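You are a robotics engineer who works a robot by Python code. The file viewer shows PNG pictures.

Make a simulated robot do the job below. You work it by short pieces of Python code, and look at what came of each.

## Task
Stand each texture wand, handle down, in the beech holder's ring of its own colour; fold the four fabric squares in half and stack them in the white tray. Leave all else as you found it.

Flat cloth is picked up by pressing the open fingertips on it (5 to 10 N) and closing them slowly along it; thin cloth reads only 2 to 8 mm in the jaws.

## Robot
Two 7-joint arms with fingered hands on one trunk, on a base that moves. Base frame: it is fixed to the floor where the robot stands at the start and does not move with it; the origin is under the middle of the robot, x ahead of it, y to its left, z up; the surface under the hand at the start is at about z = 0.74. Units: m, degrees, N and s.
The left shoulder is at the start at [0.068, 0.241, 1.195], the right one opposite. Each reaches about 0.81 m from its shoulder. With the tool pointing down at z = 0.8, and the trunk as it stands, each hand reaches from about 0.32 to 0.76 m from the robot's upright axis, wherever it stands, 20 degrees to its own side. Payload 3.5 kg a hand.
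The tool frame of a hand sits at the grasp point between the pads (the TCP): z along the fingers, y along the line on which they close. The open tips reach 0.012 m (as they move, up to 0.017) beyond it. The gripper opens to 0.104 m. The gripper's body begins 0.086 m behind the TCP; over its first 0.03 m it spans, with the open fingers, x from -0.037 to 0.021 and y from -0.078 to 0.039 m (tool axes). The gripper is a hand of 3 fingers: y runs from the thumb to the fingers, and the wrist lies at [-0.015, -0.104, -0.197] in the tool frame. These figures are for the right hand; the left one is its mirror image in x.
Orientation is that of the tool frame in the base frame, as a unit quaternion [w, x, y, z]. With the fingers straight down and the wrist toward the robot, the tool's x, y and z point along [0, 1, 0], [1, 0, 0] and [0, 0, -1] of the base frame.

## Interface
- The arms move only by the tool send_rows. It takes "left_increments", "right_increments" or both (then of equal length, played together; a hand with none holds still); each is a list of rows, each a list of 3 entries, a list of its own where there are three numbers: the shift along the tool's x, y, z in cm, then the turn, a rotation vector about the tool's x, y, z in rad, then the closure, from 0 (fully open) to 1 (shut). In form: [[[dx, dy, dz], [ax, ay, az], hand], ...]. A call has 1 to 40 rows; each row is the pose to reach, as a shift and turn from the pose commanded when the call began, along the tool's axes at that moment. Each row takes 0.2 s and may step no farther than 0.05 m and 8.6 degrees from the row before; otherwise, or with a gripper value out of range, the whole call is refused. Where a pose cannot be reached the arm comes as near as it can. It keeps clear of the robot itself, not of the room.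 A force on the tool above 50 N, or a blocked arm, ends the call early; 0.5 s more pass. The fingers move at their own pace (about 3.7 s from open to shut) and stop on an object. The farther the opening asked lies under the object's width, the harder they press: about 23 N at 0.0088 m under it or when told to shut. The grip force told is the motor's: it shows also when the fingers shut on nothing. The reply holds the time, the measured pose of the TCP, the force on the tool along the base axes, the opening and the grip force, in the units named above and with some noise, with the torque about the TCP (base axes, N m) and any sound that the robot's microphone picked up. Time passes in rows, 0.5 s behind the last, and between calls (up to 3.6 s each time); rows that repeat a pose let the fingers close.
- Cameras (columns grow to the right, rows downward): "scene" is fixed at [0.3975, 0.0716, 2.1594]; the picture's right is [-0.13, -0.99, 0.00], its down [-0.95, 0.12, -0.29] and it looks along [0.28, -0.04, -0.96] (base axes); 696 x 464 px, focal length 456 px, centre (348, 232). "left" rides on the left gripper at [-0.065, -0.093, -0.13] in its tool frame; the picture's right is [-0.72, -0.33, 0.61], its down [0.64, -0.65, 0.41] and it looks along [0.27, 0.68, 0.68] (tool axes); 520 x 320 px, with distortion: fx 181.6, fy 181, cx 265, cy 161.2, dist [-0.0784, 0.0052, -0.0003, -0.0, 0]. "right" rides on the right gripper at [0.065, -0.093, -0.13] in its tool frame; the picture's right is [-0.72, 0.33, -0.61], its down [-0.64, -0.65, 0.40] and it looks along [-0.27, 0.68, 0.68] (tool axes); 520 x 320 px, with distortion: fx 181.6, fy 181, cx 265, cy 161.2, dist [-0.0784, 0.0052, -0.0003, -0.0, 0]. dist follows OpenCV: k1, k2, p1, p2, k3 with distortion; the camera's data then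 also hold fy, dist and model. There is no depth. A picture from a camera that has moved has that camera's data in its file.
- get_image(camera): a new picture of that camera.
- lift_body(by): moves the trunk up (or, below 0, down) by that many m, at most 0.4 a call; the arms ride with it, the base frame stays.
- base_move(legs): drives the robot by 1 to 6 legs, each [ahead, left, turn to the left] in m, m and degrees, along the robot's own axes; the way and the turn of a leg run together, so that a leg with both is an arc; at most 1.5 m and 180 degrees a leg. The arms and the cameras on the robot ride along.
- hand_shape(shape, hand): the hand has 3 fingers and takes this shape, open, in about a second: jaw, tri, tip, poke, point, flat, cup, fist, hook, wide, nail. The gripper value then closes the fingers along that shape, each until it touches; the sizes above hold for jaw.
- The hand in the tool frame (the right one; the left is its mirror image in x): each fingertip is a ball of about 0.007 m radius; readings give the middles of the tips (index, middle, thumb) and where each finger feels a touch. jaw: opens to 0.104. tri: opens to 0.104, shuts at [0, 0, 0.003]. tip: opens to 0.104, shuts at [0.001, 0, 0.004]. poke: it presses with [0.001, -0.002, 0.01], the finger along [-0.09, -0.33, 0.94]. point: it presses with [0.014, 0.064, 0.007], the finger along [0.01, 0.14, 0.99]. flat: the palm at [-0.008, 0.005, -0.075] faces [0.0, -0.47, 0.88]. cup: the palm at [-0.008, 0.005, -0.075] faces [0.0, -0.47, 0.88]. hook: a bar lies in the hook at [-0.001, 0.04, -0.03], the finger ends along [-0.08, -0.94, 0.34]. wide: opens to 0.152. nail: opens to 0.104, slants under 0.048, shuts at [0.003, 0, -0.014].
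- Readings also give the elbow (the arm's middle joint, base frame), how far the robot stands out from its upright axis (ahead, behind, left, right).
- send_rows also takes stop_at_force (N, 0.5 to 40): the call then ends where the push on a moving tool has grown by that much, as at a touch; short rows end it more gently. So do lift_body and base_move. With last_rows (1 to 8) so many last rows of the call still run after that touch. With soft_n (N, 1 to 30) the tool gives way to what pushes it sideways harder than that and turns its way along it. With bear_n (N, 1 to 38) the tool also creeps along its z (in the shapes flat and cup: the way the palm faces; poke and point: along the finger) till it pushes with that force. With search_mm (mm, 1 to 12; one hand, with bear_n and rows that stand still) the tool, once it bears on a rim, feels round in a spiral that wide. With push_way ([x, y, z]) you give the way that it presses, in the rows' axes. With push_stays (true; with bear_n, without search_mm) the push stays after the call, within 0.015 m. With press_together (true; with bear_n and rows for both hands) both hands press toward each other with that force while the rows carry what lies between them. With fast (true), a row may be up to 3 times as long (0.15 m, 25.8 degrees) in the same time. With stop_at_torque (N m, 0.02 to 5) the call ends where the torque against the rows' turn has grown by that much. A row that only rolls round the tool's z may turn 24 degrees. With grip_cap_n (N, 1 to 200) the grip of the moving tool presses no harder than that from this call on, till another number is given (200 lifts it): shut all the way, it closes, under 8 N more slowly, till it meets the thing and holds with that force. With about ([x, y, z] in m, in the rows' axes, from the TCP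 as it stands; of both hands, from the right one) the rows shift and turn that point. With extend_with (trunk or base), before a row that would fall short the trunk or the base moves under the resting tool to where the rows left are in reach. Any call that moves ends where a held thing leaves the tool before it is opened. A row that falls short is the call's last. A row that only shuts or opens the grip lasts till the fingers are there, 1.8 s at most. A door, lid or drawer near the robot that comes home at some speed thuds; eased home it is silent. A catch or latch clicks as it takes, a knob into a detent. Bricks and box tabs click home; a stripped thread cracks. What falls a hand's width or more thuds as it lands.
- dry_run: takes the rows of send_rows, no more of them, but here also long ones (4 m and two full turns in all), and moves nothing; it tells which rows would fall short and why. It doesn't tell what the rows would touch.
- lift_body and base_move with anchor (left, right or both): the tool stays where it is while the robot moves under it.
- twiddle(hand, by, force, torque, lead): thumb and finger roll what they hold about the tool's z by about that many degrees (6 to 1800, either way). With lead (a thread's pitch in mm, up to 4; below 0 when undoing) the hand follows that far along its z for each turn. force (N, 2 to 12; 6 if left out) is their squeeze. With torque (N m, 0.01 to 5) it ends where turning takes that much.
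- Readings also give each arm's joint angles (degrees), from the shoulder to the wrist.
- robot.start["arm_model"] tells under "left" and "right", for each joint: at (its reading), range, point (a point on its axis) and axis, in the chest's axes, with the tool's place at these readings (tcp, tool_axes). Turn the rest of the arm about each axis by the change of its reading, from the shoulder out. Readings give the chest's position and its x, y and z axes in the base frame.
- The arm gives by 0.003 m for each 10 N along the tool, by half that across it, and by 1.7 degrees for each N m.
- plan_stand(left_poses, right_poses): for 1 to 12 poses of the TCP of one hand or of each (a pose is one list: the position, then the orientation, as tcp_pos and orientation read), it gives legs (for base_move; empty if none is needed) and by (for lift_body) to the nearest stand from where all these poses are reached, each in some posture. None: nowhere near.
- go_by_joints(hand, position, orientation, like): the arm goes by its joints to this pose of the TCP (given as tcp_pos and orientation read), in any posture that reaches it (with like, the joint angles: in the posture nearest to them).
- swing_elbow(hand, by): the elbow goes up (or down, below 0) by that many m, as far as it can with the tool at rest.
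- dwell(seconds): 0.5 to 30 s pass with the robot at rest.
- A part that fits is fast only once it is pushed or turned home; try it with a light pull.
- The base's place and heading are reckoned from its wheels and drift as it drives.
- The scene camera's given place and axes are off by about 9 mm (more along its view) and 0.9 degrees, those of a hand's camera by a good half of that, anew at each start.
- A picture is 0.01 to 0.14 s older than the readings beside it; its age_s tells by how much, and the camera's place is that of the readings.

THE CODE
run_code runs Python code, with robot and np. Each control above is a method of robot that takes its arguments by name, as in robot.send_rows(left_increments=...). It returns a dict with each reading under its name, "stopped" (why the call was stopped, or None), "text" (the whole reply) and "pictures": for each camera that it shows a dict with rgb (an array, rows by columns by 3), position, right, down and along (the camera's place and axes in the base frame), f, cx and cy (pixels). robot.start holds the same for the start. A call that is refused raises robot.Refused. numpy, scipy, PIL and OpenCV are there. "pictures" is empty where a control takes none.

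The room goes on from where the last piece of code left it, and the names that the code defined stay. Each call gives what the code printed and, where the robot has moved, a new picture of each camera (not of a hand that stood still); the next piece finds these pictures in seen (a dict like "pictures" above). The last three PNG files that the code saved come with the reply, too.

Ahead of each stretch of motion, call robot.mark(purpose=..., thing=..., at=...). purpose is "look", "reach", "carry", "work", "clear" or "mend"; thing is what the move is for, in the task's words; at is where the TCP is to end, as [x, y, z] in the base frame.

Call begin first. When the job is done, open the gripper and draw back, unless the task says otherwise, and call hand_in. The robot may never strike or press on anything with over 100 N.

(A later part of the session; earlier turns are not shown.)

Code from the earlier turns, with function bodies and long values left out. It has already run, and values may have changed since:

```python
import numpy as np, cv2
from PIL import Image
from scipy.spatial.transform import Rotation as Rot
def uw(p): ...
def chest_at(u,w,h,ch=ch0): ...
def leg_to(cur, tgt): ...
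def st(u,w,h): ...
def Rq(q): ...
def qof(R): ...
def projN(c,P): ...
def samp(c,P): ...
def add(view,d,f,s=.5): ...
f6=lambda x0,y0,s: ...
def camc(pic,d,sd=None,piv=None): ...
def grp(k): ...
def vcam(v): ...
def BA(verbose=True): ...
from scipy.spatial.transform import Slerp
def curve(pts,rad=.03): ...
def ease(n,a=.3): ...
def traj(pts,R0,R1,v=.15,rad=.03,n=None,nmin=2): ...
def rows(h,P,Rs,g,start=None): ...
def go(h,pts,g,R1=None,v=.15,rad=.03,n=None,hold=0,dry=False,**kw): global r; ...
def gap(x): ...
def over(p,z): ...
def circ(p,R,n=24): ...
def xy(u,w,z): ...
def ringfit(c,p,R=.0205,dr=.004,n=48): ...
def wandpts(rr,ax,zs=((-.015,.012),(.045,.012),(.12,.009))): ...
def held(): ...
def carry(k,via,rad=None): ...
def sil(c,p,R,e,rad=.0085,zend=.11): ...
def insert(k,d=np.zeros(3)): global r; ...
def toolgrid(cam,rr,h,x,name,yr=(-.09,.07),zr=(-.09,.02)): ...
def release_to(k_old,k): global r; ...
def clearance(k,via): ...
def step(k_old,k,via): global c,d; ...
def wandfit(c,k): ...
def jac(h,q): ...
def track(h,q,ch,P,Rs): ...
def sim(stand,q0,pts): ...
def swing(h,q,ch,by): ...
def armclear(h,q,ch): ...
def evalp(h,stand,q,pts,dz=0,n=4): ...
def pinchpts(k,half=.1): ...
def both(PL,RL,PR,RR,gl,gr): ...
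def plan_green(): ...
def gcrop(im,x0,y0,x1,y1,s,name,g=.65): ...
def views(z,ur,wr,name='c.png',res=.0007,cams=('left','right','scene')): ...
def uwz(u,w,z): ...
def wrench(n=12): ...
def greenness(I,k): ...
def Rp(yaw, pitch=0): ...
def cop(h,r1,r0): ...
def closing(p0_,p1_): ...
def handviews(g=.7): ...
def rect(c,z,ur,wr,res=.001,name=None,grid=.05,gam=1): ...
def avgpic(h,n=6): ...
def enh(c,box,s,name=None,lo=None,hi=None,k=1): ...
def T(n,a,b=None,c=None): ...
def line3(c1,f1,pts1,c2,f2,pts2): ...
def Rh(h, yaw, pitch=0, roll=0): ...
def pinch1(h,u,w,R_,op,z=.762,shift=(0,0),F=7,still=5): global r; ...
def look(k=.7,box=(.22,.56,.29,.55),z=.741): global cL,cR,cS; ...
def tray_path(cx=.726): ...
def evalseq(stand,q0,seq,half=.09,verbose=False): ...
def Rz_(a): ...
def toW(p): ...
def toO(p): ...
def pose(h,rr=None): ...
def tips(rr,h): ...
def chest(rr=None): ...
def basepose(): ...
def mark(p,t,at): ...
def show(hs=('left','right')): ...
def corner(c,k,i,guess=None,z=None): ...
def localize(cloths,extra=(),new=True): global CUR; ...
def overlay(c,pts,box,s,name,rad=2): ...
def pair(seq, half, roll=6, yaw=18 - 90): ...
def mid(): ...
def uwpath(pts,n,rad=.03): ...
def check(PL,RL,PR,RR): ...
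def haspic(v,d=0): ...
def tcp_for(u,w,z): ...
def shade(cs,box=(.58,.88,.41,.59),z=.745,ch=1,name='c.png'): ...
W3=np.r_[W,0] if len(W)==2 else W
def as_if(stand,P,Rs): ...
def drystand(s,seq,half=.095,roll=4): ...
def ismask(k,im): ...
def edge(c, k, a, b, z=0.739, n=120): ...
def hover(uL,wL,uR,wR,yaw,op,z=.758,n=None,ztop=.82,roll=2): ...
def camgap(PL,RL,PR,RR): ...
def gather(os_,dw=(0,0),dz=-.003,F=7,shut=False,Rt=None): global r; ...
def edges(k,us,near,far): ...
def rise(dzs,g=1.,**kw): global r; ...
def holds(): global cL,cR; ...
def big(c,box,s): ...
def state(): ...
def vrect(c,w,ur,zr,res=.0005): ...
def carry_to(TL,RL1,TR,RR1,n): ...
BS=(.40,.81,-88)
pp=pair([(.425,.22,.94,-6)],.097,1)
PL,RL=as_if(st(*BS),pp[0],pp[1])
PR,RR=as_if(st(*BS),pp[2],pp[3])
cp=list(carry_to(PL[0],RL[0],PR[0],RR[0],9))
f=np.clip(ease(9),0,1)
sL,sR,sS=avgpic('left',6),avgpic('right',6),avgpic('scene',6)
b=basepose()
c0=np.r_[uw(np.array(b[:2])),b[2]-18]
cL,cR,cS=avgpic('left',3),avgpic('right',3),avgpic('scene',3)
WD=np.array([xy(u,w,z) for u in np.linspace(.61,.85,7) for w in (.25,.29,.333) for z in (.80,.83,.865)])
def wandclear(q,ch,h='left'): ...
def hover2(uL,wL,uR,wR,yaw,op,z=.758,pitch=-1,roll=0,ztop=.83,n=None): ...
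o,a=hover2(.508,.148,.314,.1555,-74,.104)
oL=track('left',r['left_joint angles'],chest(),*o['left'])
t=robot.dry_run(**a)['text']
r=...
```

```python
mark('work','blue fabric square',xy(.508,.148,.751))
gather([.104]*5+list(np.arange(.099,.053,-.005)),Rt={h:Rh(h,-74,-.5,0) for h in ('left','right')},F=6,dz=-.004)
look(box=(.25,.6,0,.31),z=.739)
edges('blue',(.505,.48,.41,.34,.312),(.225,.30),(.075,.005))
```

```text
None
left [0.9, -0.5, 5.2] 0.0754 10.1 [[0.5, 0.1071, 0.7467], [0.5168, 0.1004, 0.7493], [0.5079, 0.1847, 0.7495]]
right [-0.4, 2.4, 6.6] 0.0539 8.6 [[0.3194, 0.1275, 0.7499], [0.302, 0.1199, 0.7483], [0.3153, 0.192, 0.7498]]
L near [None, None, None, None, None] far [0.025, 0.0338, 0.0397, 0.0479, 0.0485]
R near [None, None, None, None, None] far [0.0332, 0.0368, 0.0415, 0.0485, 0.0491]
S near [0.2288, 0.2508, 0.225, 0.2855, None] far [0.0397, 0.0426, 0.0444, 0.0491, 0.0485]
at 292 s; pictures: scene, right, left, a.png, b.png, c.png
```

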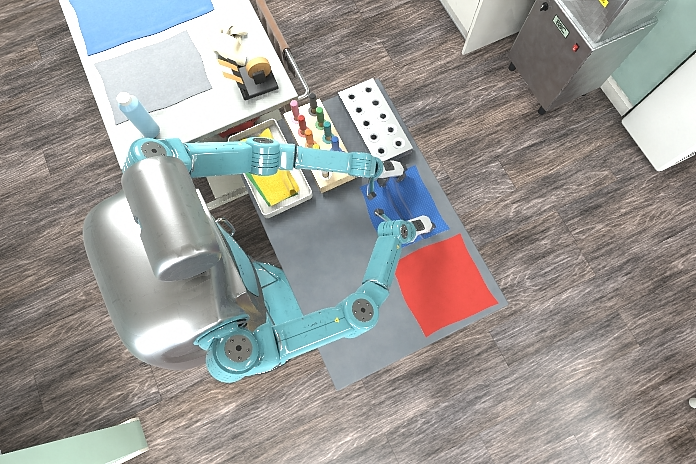

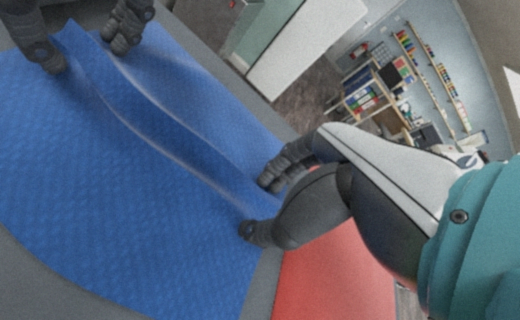

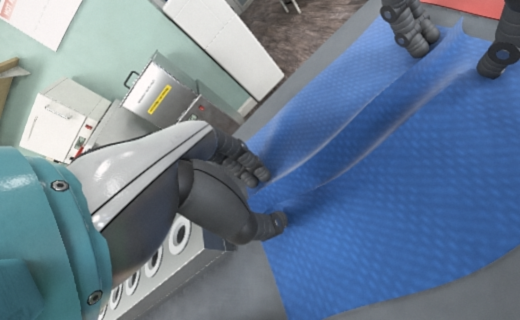

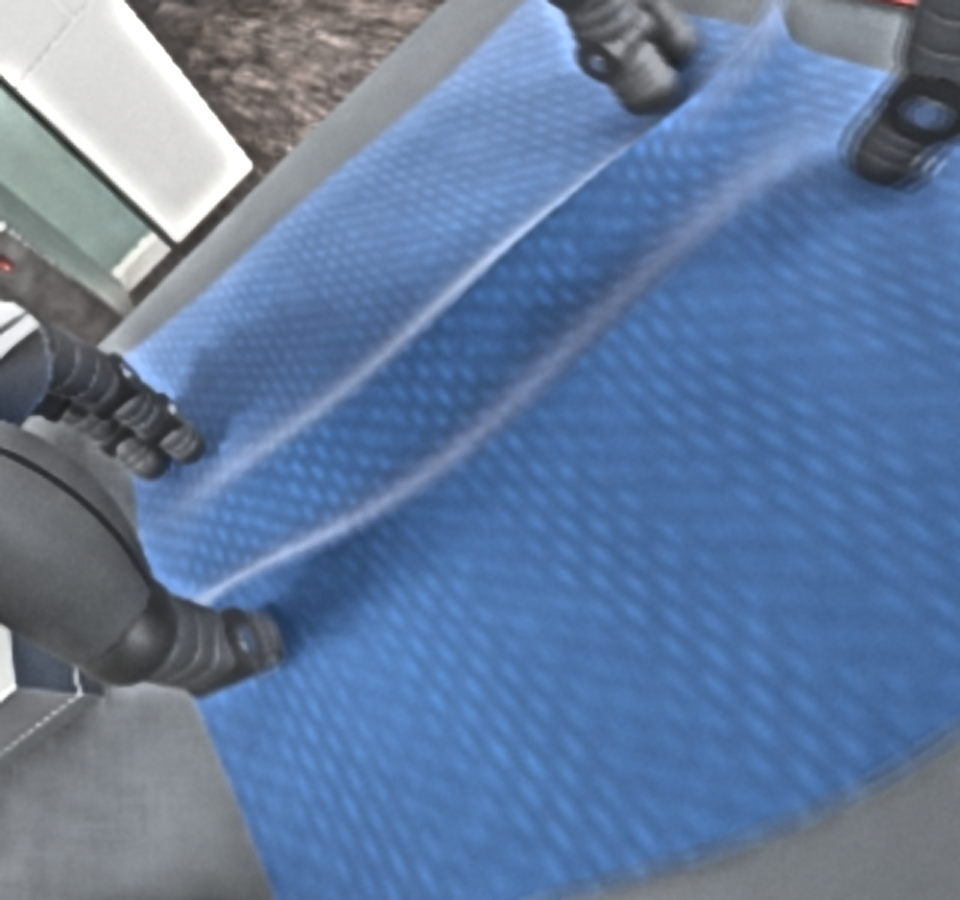

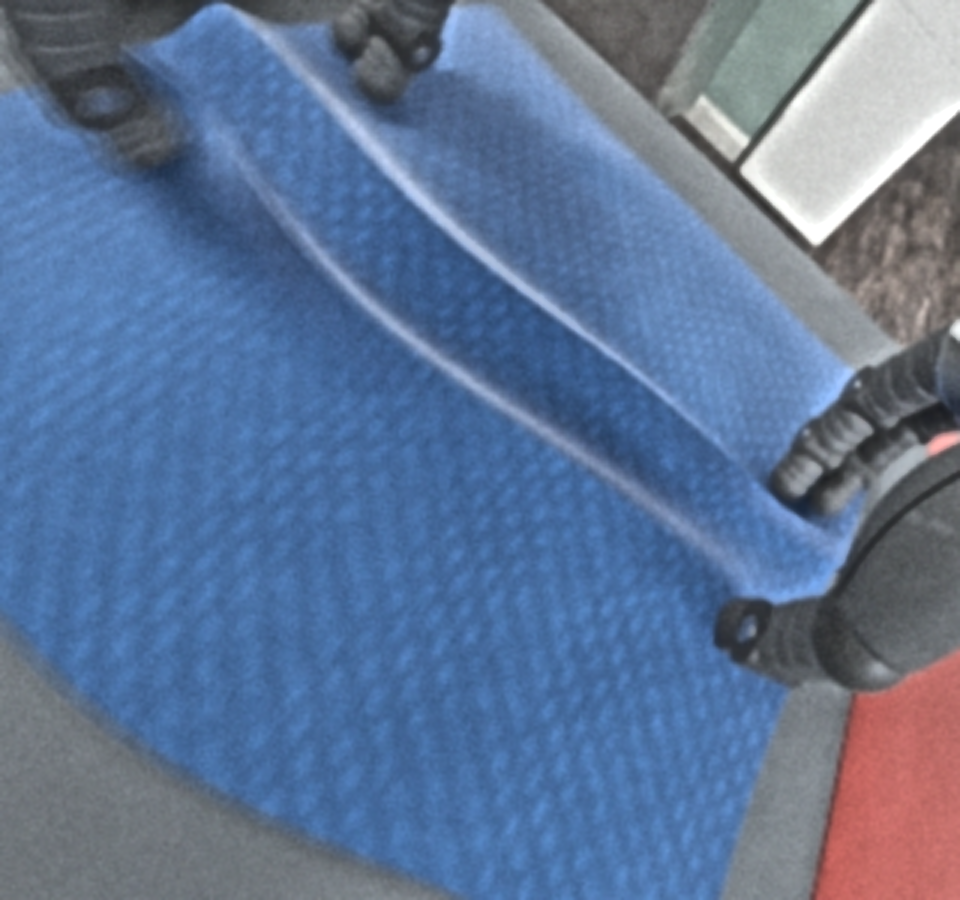

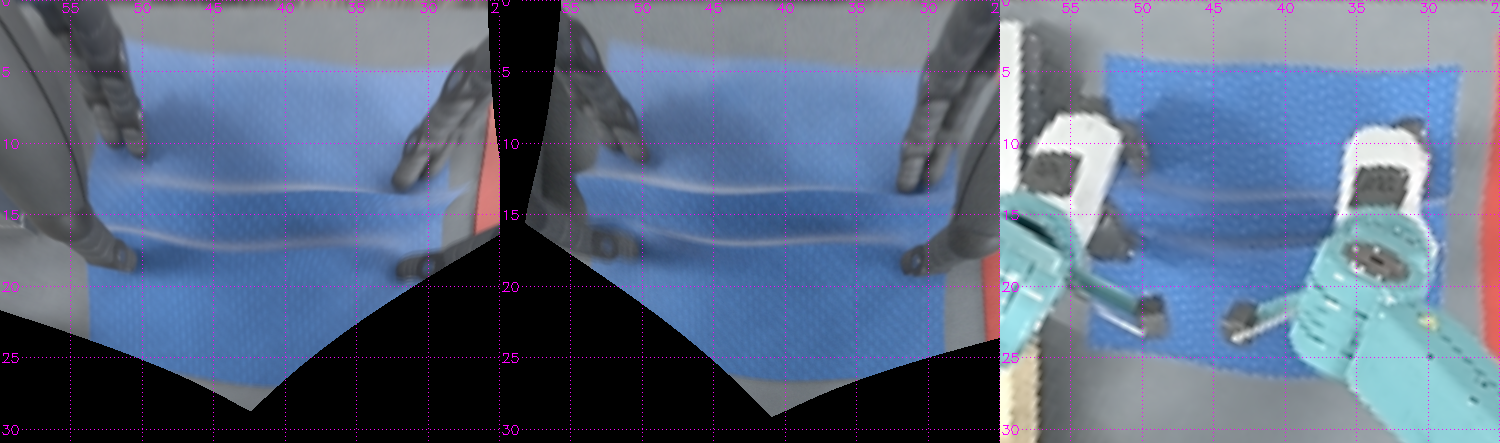

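```python
cL,cR,cS=avgpic('left',8),avgpic('right',8),avgpic('scene',8)
enh(cL,(370,0,520,110),7,'a.png',k=1);enh(cR,(0,0,170,110),7,'b.png',k=1)
Image.fromarray(np.hstack([rect(c_,.739,(.25,.6),(0,.31),.0007,gam=.7) for c_ in (cL,cR,cS)])).save('c.png')
edges('blue',(.505,.48,.41,.34,.312),(.225,.30),(.075,.005))
```

```text
L near [None, None, None, None, None] far [0.0409, 0.0444, 0.0468, 0.0515, 0.0503]
R near [None, None, None, None, None] far [0.0397, 0.0421, 0.0438, 0.0497, 0.0491]
S near [0.2288, 0.2508, 0.225, 0.2855, None] far [0.0403, 0.0432, 0.0444, 0.0491, 0.0485]
at 292 s; pictures: a.png, b.png, c.png
```

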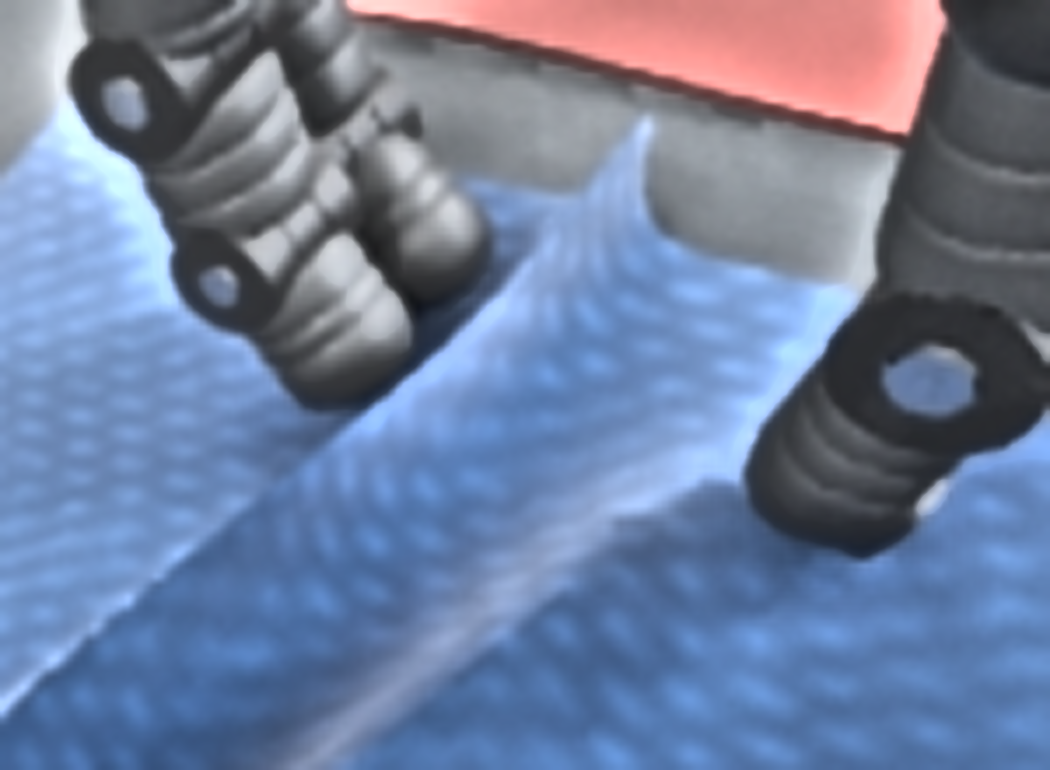

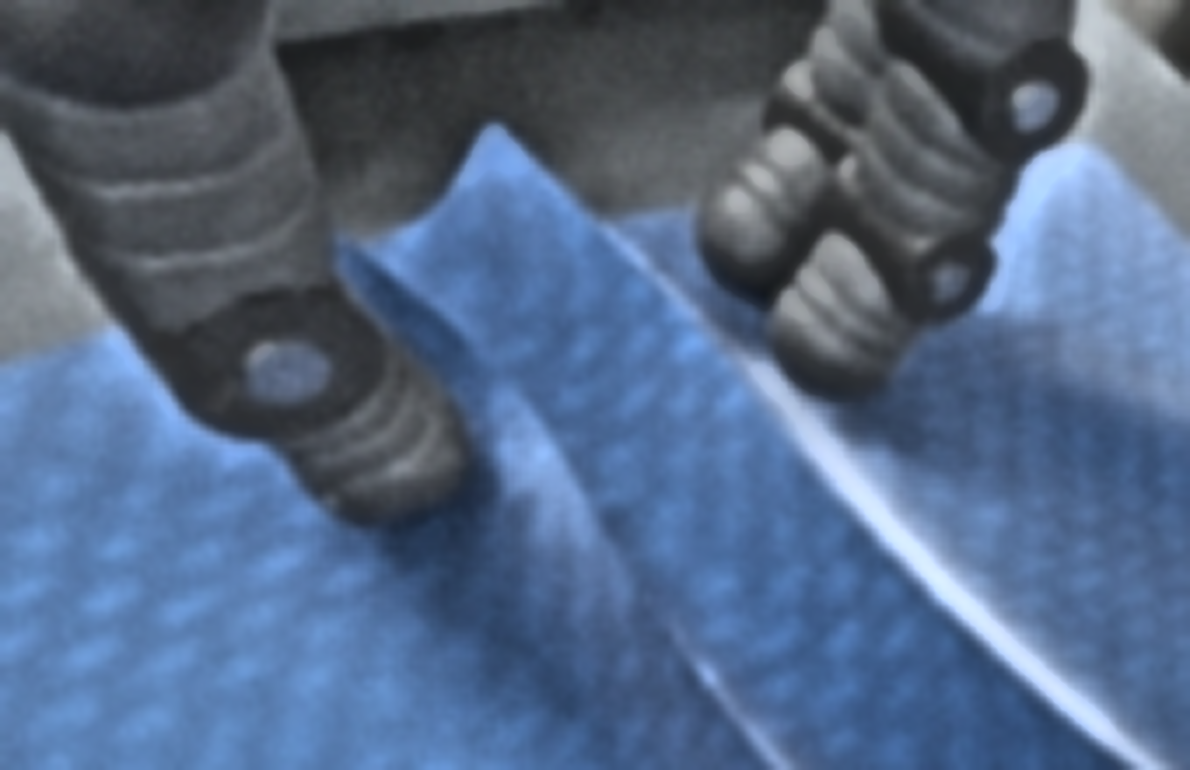

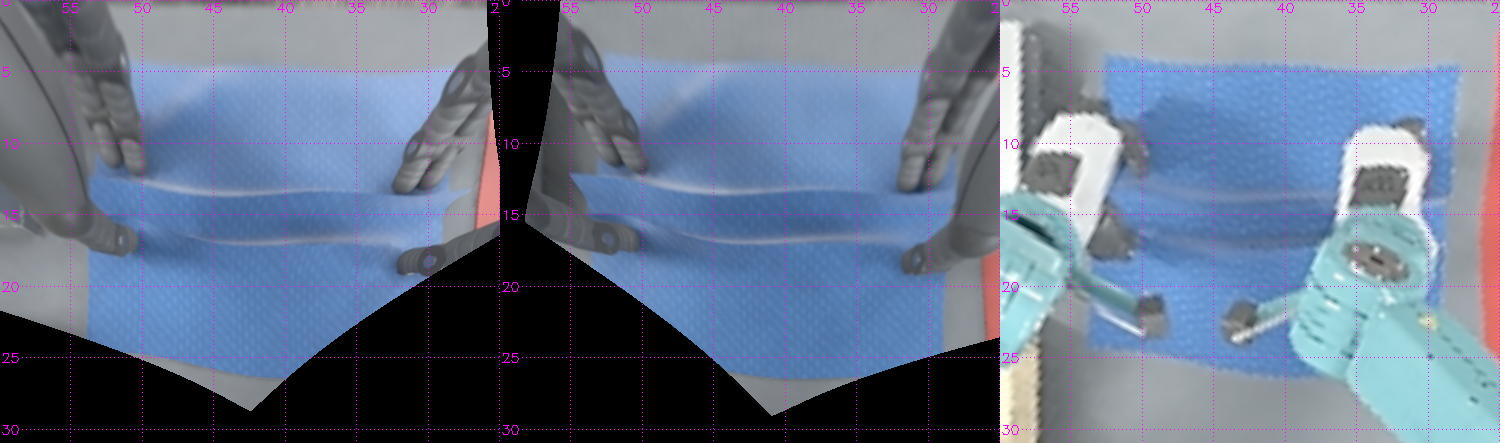

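```python
mark('mend','blue fabric square',xy(.508,.148,.751))
os_=list(np.arange(.059,.1041,.005))+[.104]*3
a={h+'_increments':rows(h,[pose(h)[0]+[0,0,-.0015-1e-5*i] for i in range(len(os_))],[Rh(h,-74,-.2,0)]*len(os_),[gap(o) for o in os_]) for h in ('left','right')}
r=robot.send_rows(**a,bear_n=5,grip_cap_n=20);print(r['stopped']);state()
cL,cR,cS=avgpic('left',6),avgpic('right',6),avgpic('scene',6)
cL,cR=avgpic('left',3),avgpic('right',3)
enh(cL,(200,0,520,320),3,'a.png',k=1);enh(cR,(0,0,320,320),3,'b.png',k=1)
Image.fromarray(np.hstack([rect(c_,.739,(.25,.6),(0,.31),.0007,gam=.7) for c_ in (cL,cR,cS)])).save('c.png')
edges('blue',(.505,.48,.41,.34,.312),(.235,.30),(.075,.005))
```

```text
None
left [1.0, -0.8, 6.9] 0.0989 0.2 0.7518 [[0.499, 0.0894, 0.7494], [0.5158, 0.0874, 0.7485], [0.5081, 0.2068, 0.7485]]
right [0.4, 1.0, 5.0] 0.0937 0.1 0.7517 [[0.3169, 0.096, 0.7497], [0.301, 0.0955, 0.7491], [0.3176, 0.2102, 0.749]]
L near [None, None, None, None, None] far [0.0215, 0.0309, 0.0362, 0.0409, 0.0385]
R near [None, None, None, None, None] far [None, 0.0274, 0.0338, 0.0391, 0.0326]
S near [0.2508, 0.2563, 0.2678, 0.2858, None] far [0.0221, 0.0279, 0.0344, 0.0391, 0.075]
at 304 s; pictures: scene, right, left, a.png, b.png, c.png
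```

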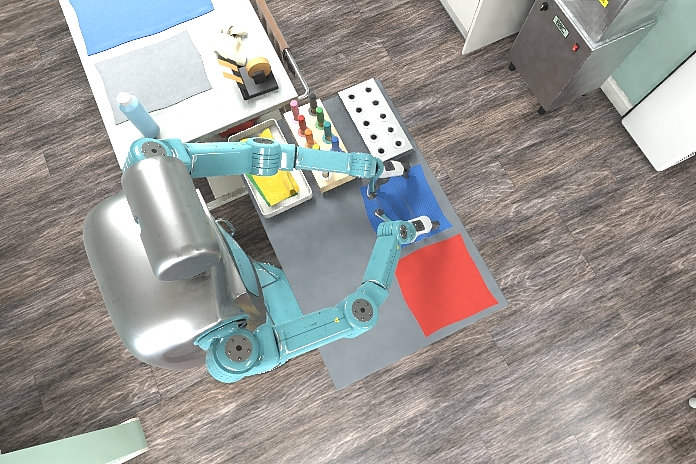

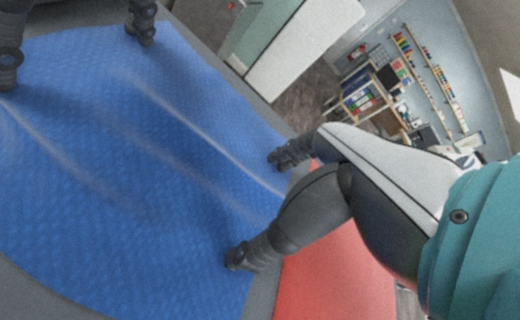

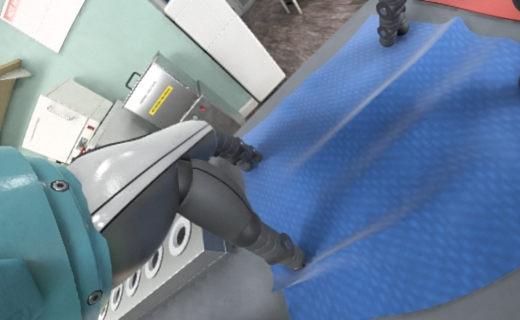

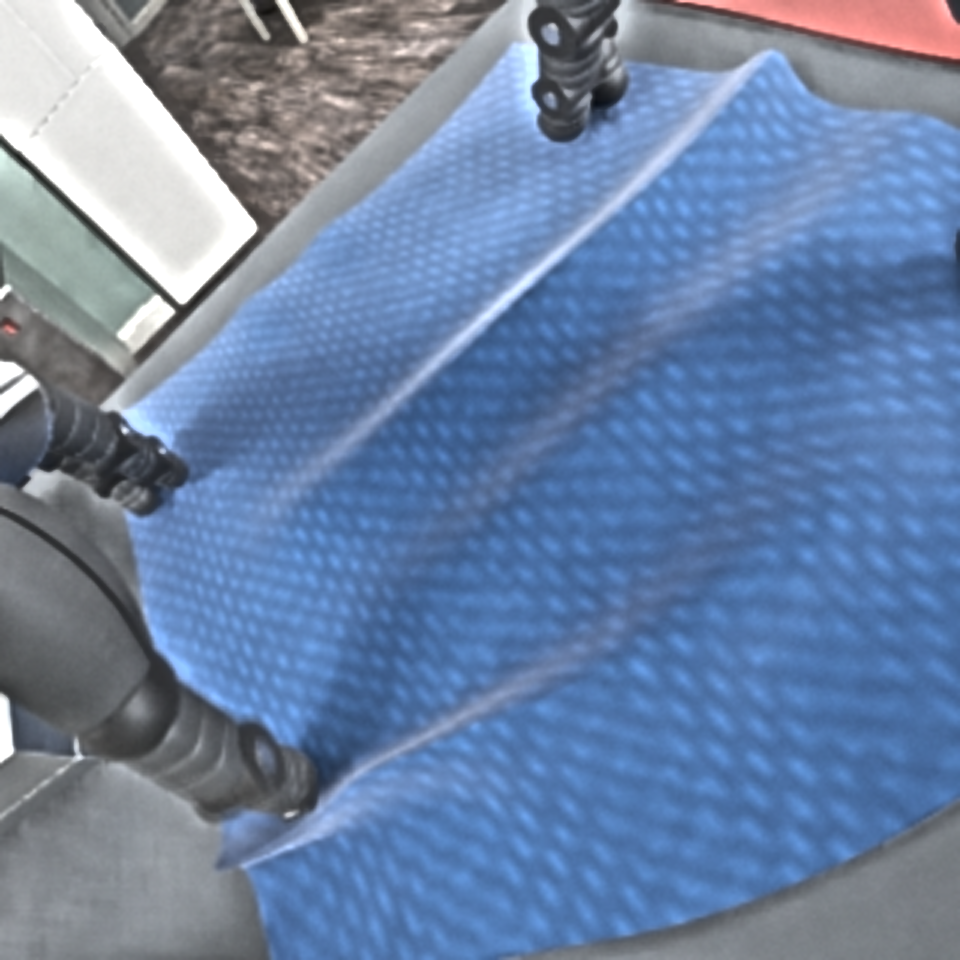

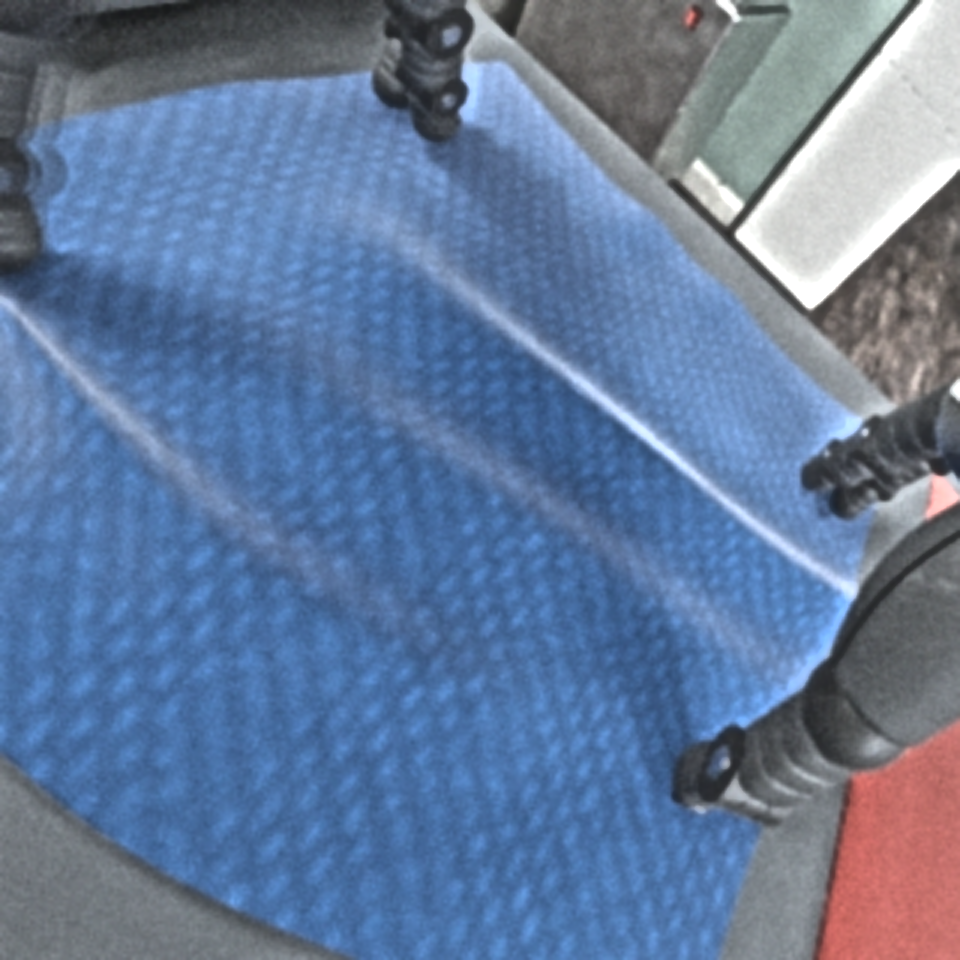

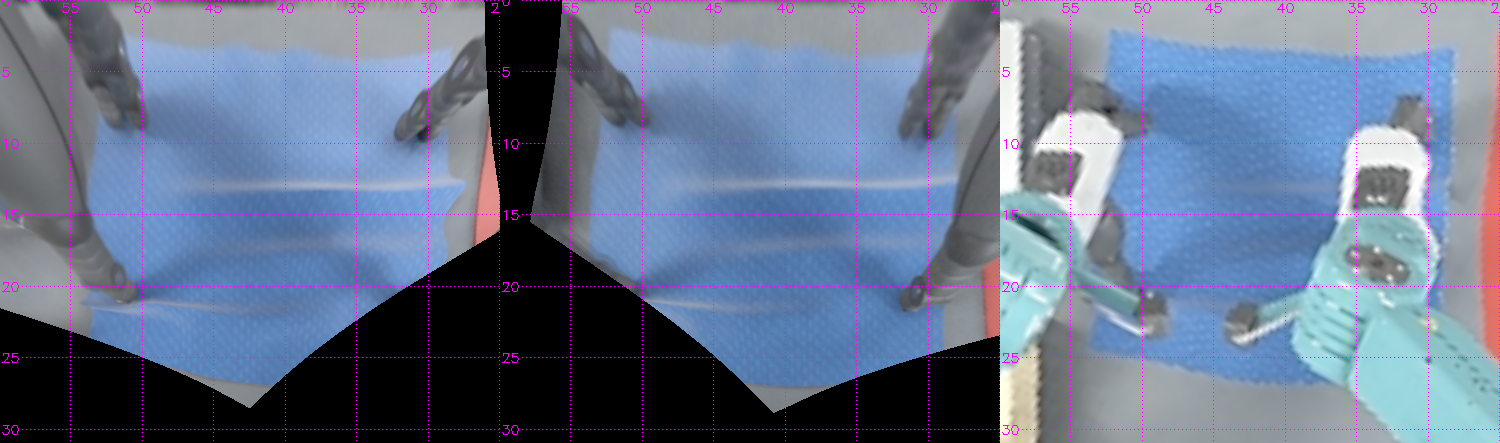

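```python
a={};zs=[.757,.762,.764,.764,.764,.764,.763,.762,.760,.758];os_=[.104,.1,.094,.088,.081,.074,.067,.061,.056,.056]
for h,t in (('left',(.508,.147)),('right',(.314,.157))):
    p0=pose(h)[0];t=xy(*t,0);f=np.clip(ease(10),0,1)
    a[h+'_increments']=rows(h,[np.r_[(p0+(t-p0)*x)[:2],z] for x,z in zip(f,zs)],[Rh(h,-74,-.5,0)]*10,[gap(o) for o in os_])
mark('reach','blue fabric square',xy(.508,.147,.752))
r=robot.send_rows(**a);state()
def gather(os_,dw=(0,0),dz=-.003,F=7,shut=False,Rt=None,cap=12):
    global r
    a={};o0=os_[0];span=max(1e-6,o0-os_[-1])
    for h,d in zip(('left','right'),dw):
        p0,R0=pose(h);R_=R0 if Rt is None else Rt[h]
        P=[p0+W3*d*(o0-o)/span+np.array([0,0,dz-1e-5*i]) for i,o in enumerate(os_)];G=[gap(o) for o in os_]
        if shut: P+=P[-1:]*2;G+=[1,1]
        a[h+'_increments']=rows(h,P,[R_]*len(P),G)
    r=robot.send_rows(**a,bear_n=F,grip_cap_n=cap);print(r['stopped']);state()
mark('work','blue fabric square',xy(.508,.147,.751))
gather([.056]*5+list(np.arange(.052,.031,-.004)),F=5,dz=-.004,Rt={h:Rh(h,-74,-.5,0) for h in ('left','right')})
avgpic('scene',6)
look(k=1,box=(.25,.6,0,.31),z=.739)
```

```text
left [0.7, -0.6, 0.1] 0.0953 0.1 0.7601 [[0.4994, 0.0992, 0.7555], [0.5167, 0.0944, 0.7553], [0.5094, 0.2013, 0.7568]]
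right [0.7, 0.2, -0.1] 0.0942 0.0 0.7618 [[0.3181, 0.1009, 0.7581], [0.3009, 0.1019, 0.7575], [0.3158, 0.2116, 0.7588]]
None
left [1.4, -2.3, 4.9] 0.0273 1.0 0.7521 [[0.5004, 0.1282, 0.7481], [0.5176, 0.1265, 0.7486], [0.5067, 0.166, 0.7493]]
right [1.2, -1.2, 7.2] 0.0339 6.0 0.753 [[0.3198, 0.1312, 0.7492], [0.3027, 0.1319, 0.7489], [0.3156, 0.1797, 0.7498]]
at 311 s; pictures: scene, right, left, a.png, b.png, c.png
```

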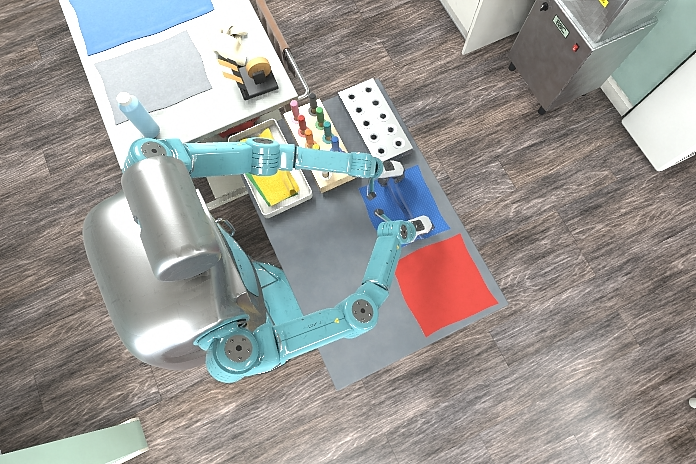

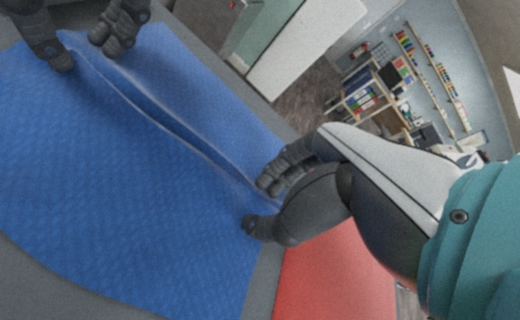

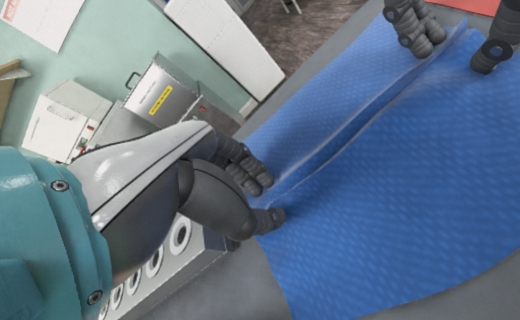

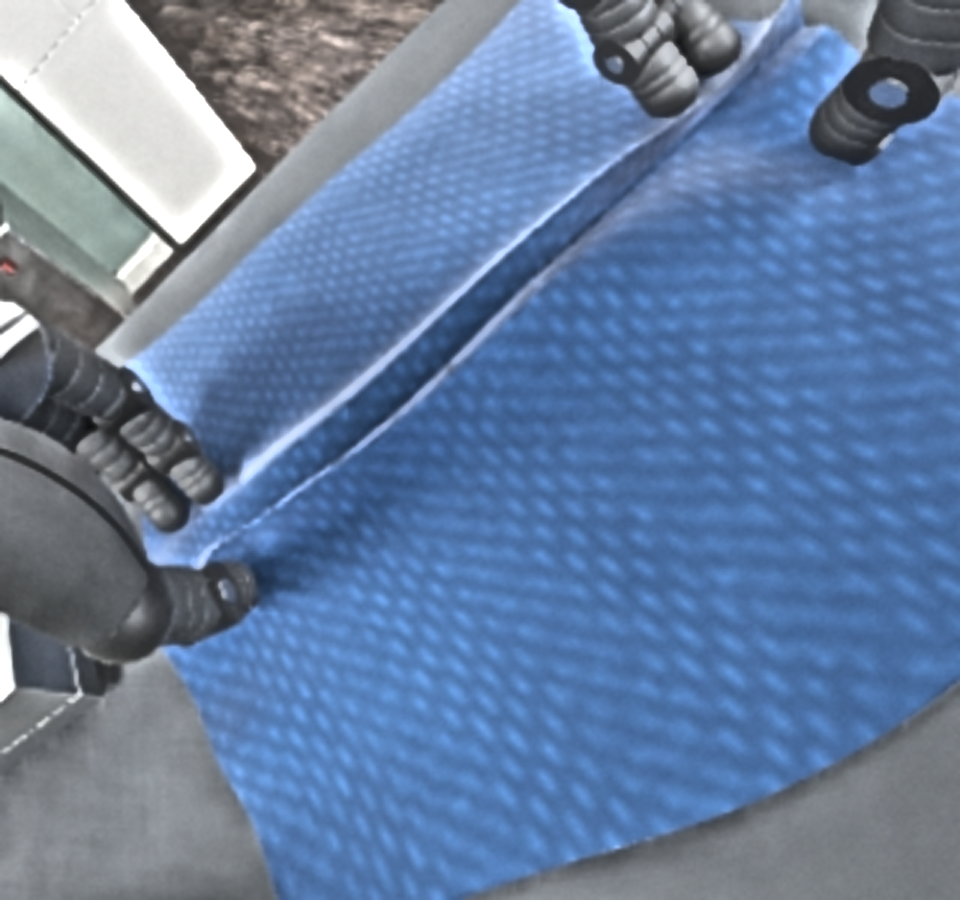

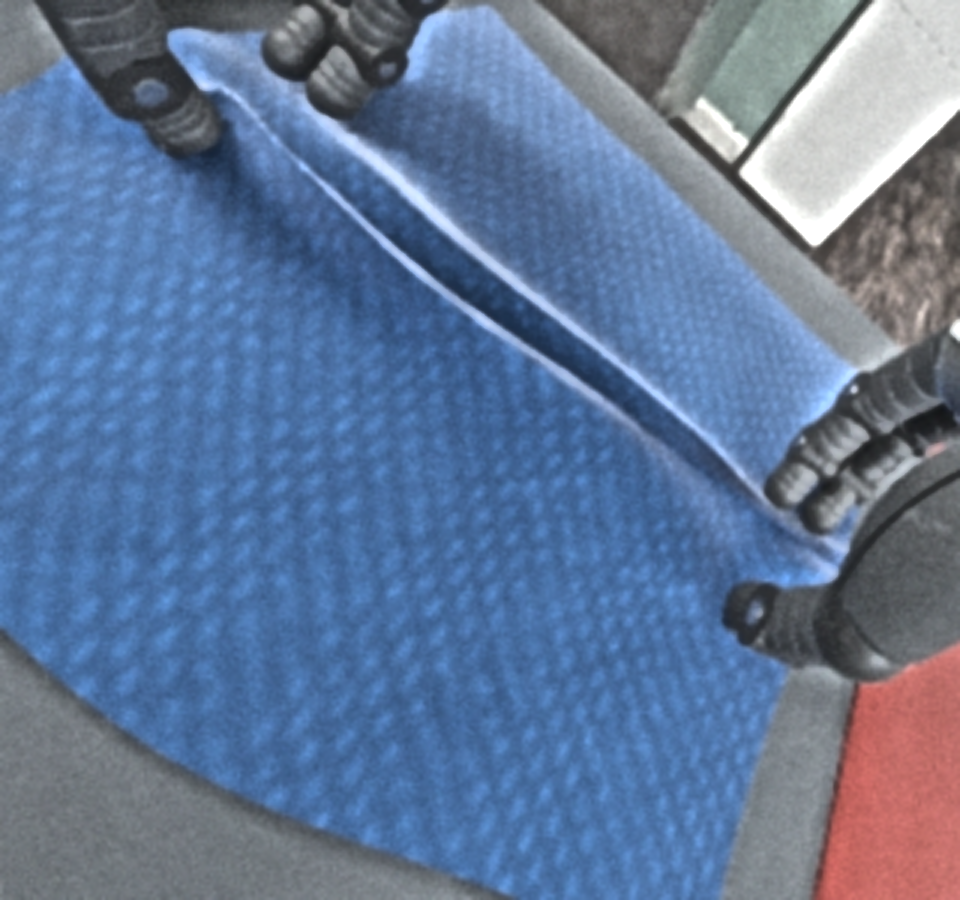

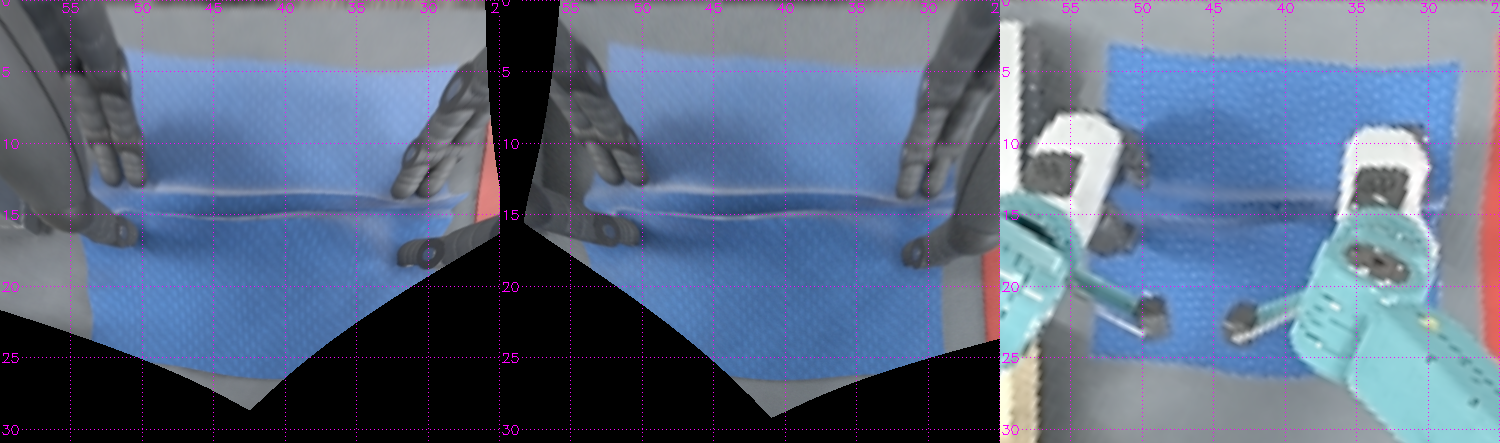

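```python
def run(**kw):
    global r
    r=robot.send_rows(**kw)
    if r['stopped']: print('STOPPED',r['stopped'])
    return not r['stopped']
def hop(tg,op,ztop,zend=.757,pitch=-.5,roll=0,yaw=-74,n=9,op0=None):
    out={}
    for h in tg:
        p0,R0=pose(h);t=xy(*tg[h],zend);R1=Rh(h,yaw,pitch,roll)
        out[h]=traj([p0,np.r_[p0[:2],ztop],np.r_[t[:2],ztop],t],R0,R1,n=n,rad=.012)
    G=[gap(op)]*n if op0 is None else [gap(x) for x in np.interp(np.arange(n),[0,1,n-4],[op0,op0,op])]
    oL=track('left',r['left_joint angles'],chest(),*out['left']);print('wands',round(min(wandclear(x[0],chest()) for x in oL),3))
    return both(*out['left'],*out['right'],G,G),oL
a,oL=hop({'left':(.508,.214),'right':(.314,.225)},.036,.775,pitch=.5)
o2=track('left',oL[-1][0],chest(),[xy(.508,w,.752) for w in (.23,.25,.27)],[Rh('left',-74,.5,0)]*3);print([round(wandclear(x[0],chest()),3) for x in o2])
print(robot.dry_run(**a)['text'][:60])
```

```text
wands 0.034
[np.float64(0.033), np.float64(0.034), np.float64(0.033)]
every row is in reach
left fingertips at the last pose, as n
at 311 s; pictures: scene
```

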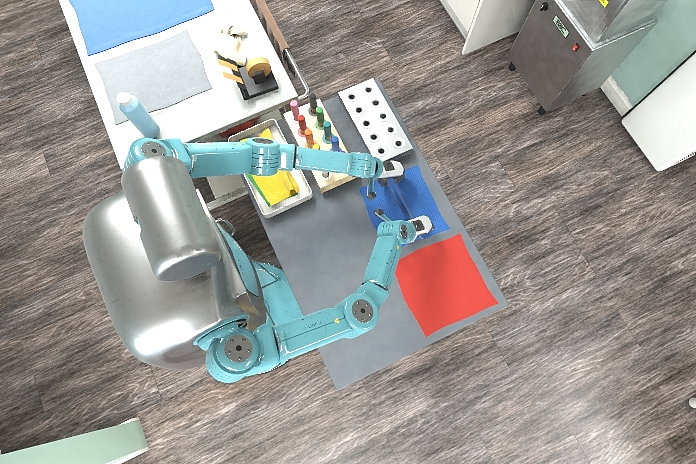

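```python
mark('mend','blue fabric square',xy(.502,.263,.752))
a,oL=hop({'left':(.502,.213),'right':(.314,.221)},.038,.775,pitch=.5)
if run(**a):
    state()
    S=[0,0,0,0,.002,.006,.012,.019,.026,.033,.040,.046,.05]
    a={h+'_increments':rows(h,[pose(h)[0]+W3*s+[0,0,-.004-1e-5*i] for i,s in enumerate(S)],[Rh(h,-74,.5,0)]*len(S),gap(.038)) for h in ('left','right')}
    run(**a,bear_n=4)
state();print(wandclear(np.array(r['left_joint angles']),chest()))
avgpic('scene',3)
look(k=1,box=(.25,.6,0,.34),z=.739)
edges('blue',(.505,.48,.41,.34,.312),(.27,.34),(.09,.005))
```

```text
wands 0.039
left [0.6, -0.1, 1.2] 0.0378 0.1 0.7545 [[0.4955, 0.1884, 0.7506], [0.5122, 0.1876, 0.7505], [0.5029, 0.2407, 0.7524]]
right [0.8, 0.2, 0.2] 0.0364 0.1 0.7541 [[0.3184, 0.1962, 0.75], [0.3011, 0.1965, 0.7495], [0.3139, 0.249, 0.7515]]
left [1.0, -3.1, 3.7] 0.035 2.9 0.7524 [[0.4947, 0.2411, 0.7495], [0.5117, 0.2356, 0.749], [0.5025, 0.2823, 0.7508]]
right [1.7, -3.0, 4.2] 0.0398 0.0 0.7526 [[0.3179, 0.2432, 0.7489], [0.3011, 0.2404, 0.7484], [0.3134, 0.296, 0.7496]]
0.0386577964320972
L near [None, 0.2853, 0.2894, None, None] far [0.0443, 0.0464, 0.0457, 0.0493, 0.0479]
R near [None, None, 0.2888, 0.2859, 0.2865] far [0.0421, 0.045, 0.0436, 0.0479, 0.0464]
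S near [0.2794, 0.2841, 0.2882, 0.3041, None] far [0.0421, 0.045, 0.0443, 0.0486, 0.0464]
at 316 s; pictures: scene, right, left, a.png, b.png, c.png
```

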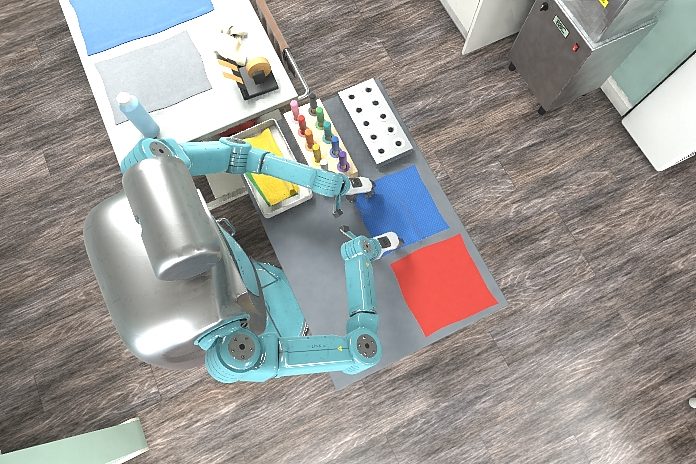

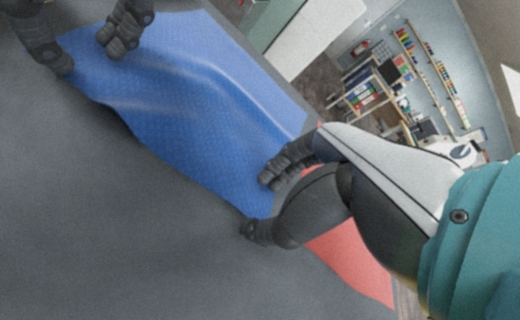

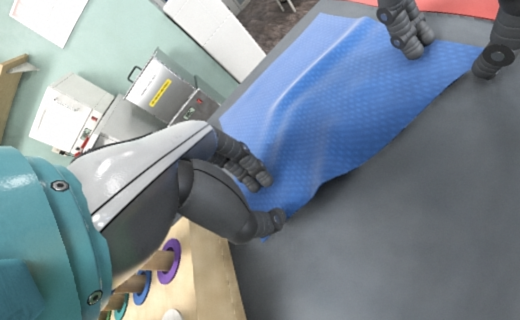

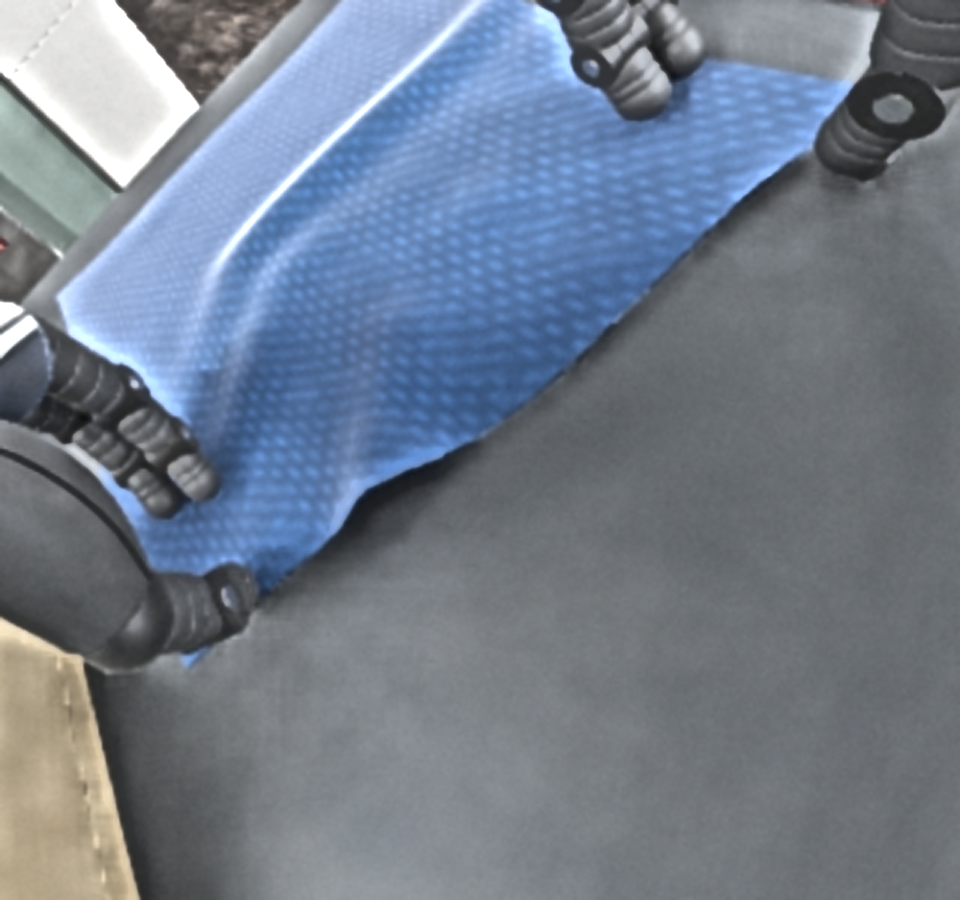

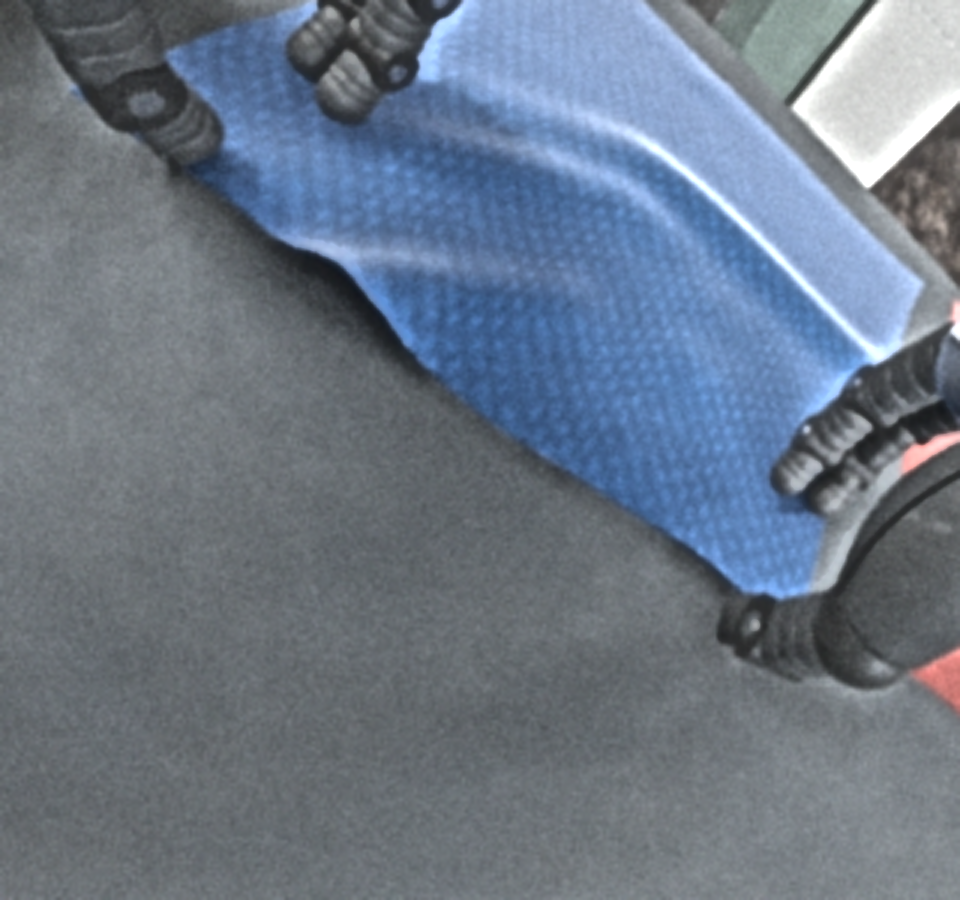

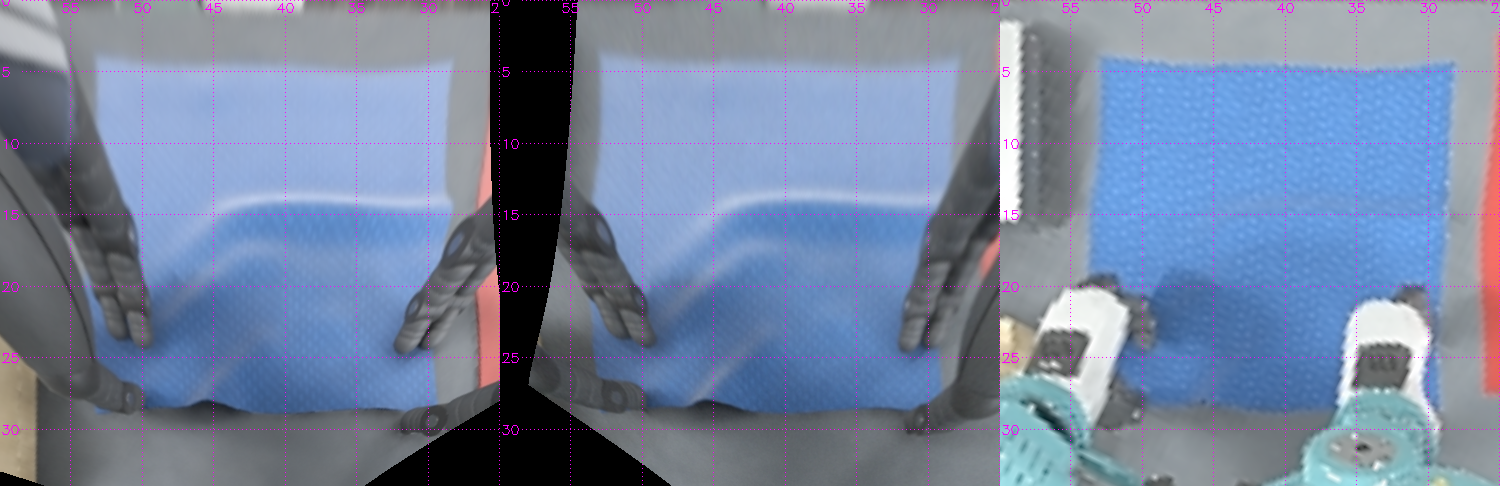

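```python
S=[0,.002,.006,.012,.018,.023,.026]
run(right_increments=rows('right',[pose('right')[0]+W3*s+[0,0,-.001-1e-5*i] for i,s in enumerate(S)],[Rh('right',-74,2,0)]*len(S),gap(.038)),bear_n=4)
state()
avgpic('scene',3)
look(k=1,box=(.25,.6,0,.34),z=.739)
edges('blue',(.505,.48,.41,.34,.312),(.275,.34),(.09,.005))
```

```text
left [0.9, -2.3, 3.8] 0.0307 0.5 0.7527 [[0.4951, 0.2389, 0.7489], [0.5122, 0.2396, 0.7485], [0.5024, 0.2843, 0.7501]]
right [1.7, -2.6, 2.8] 0.0383 0.0 0.7534 [[0.3178, 0.2731, 0.75], [0.302, 0.2691, 0.7479], [0.3138, 0.3236, 0.7515]]
L near [None, 0.2881, 0.3018, None, None] far [0.0464, 0.0507, 0.0529, 0.0593, 0.0593]
R near [None, 0.2876, 0.3018, 0.3023, 0.3039] far [0.0436, 0.0471, 0.0507, 0.0571, 0.0586]
S near [0.2865, 0.287, 0.2996, None, None] far [0.0429, 0.0464, 0.0507, 0.0571, 0.0586]
at 319 s; pictures: scene, right, left, a.png, b.png, c.png
```

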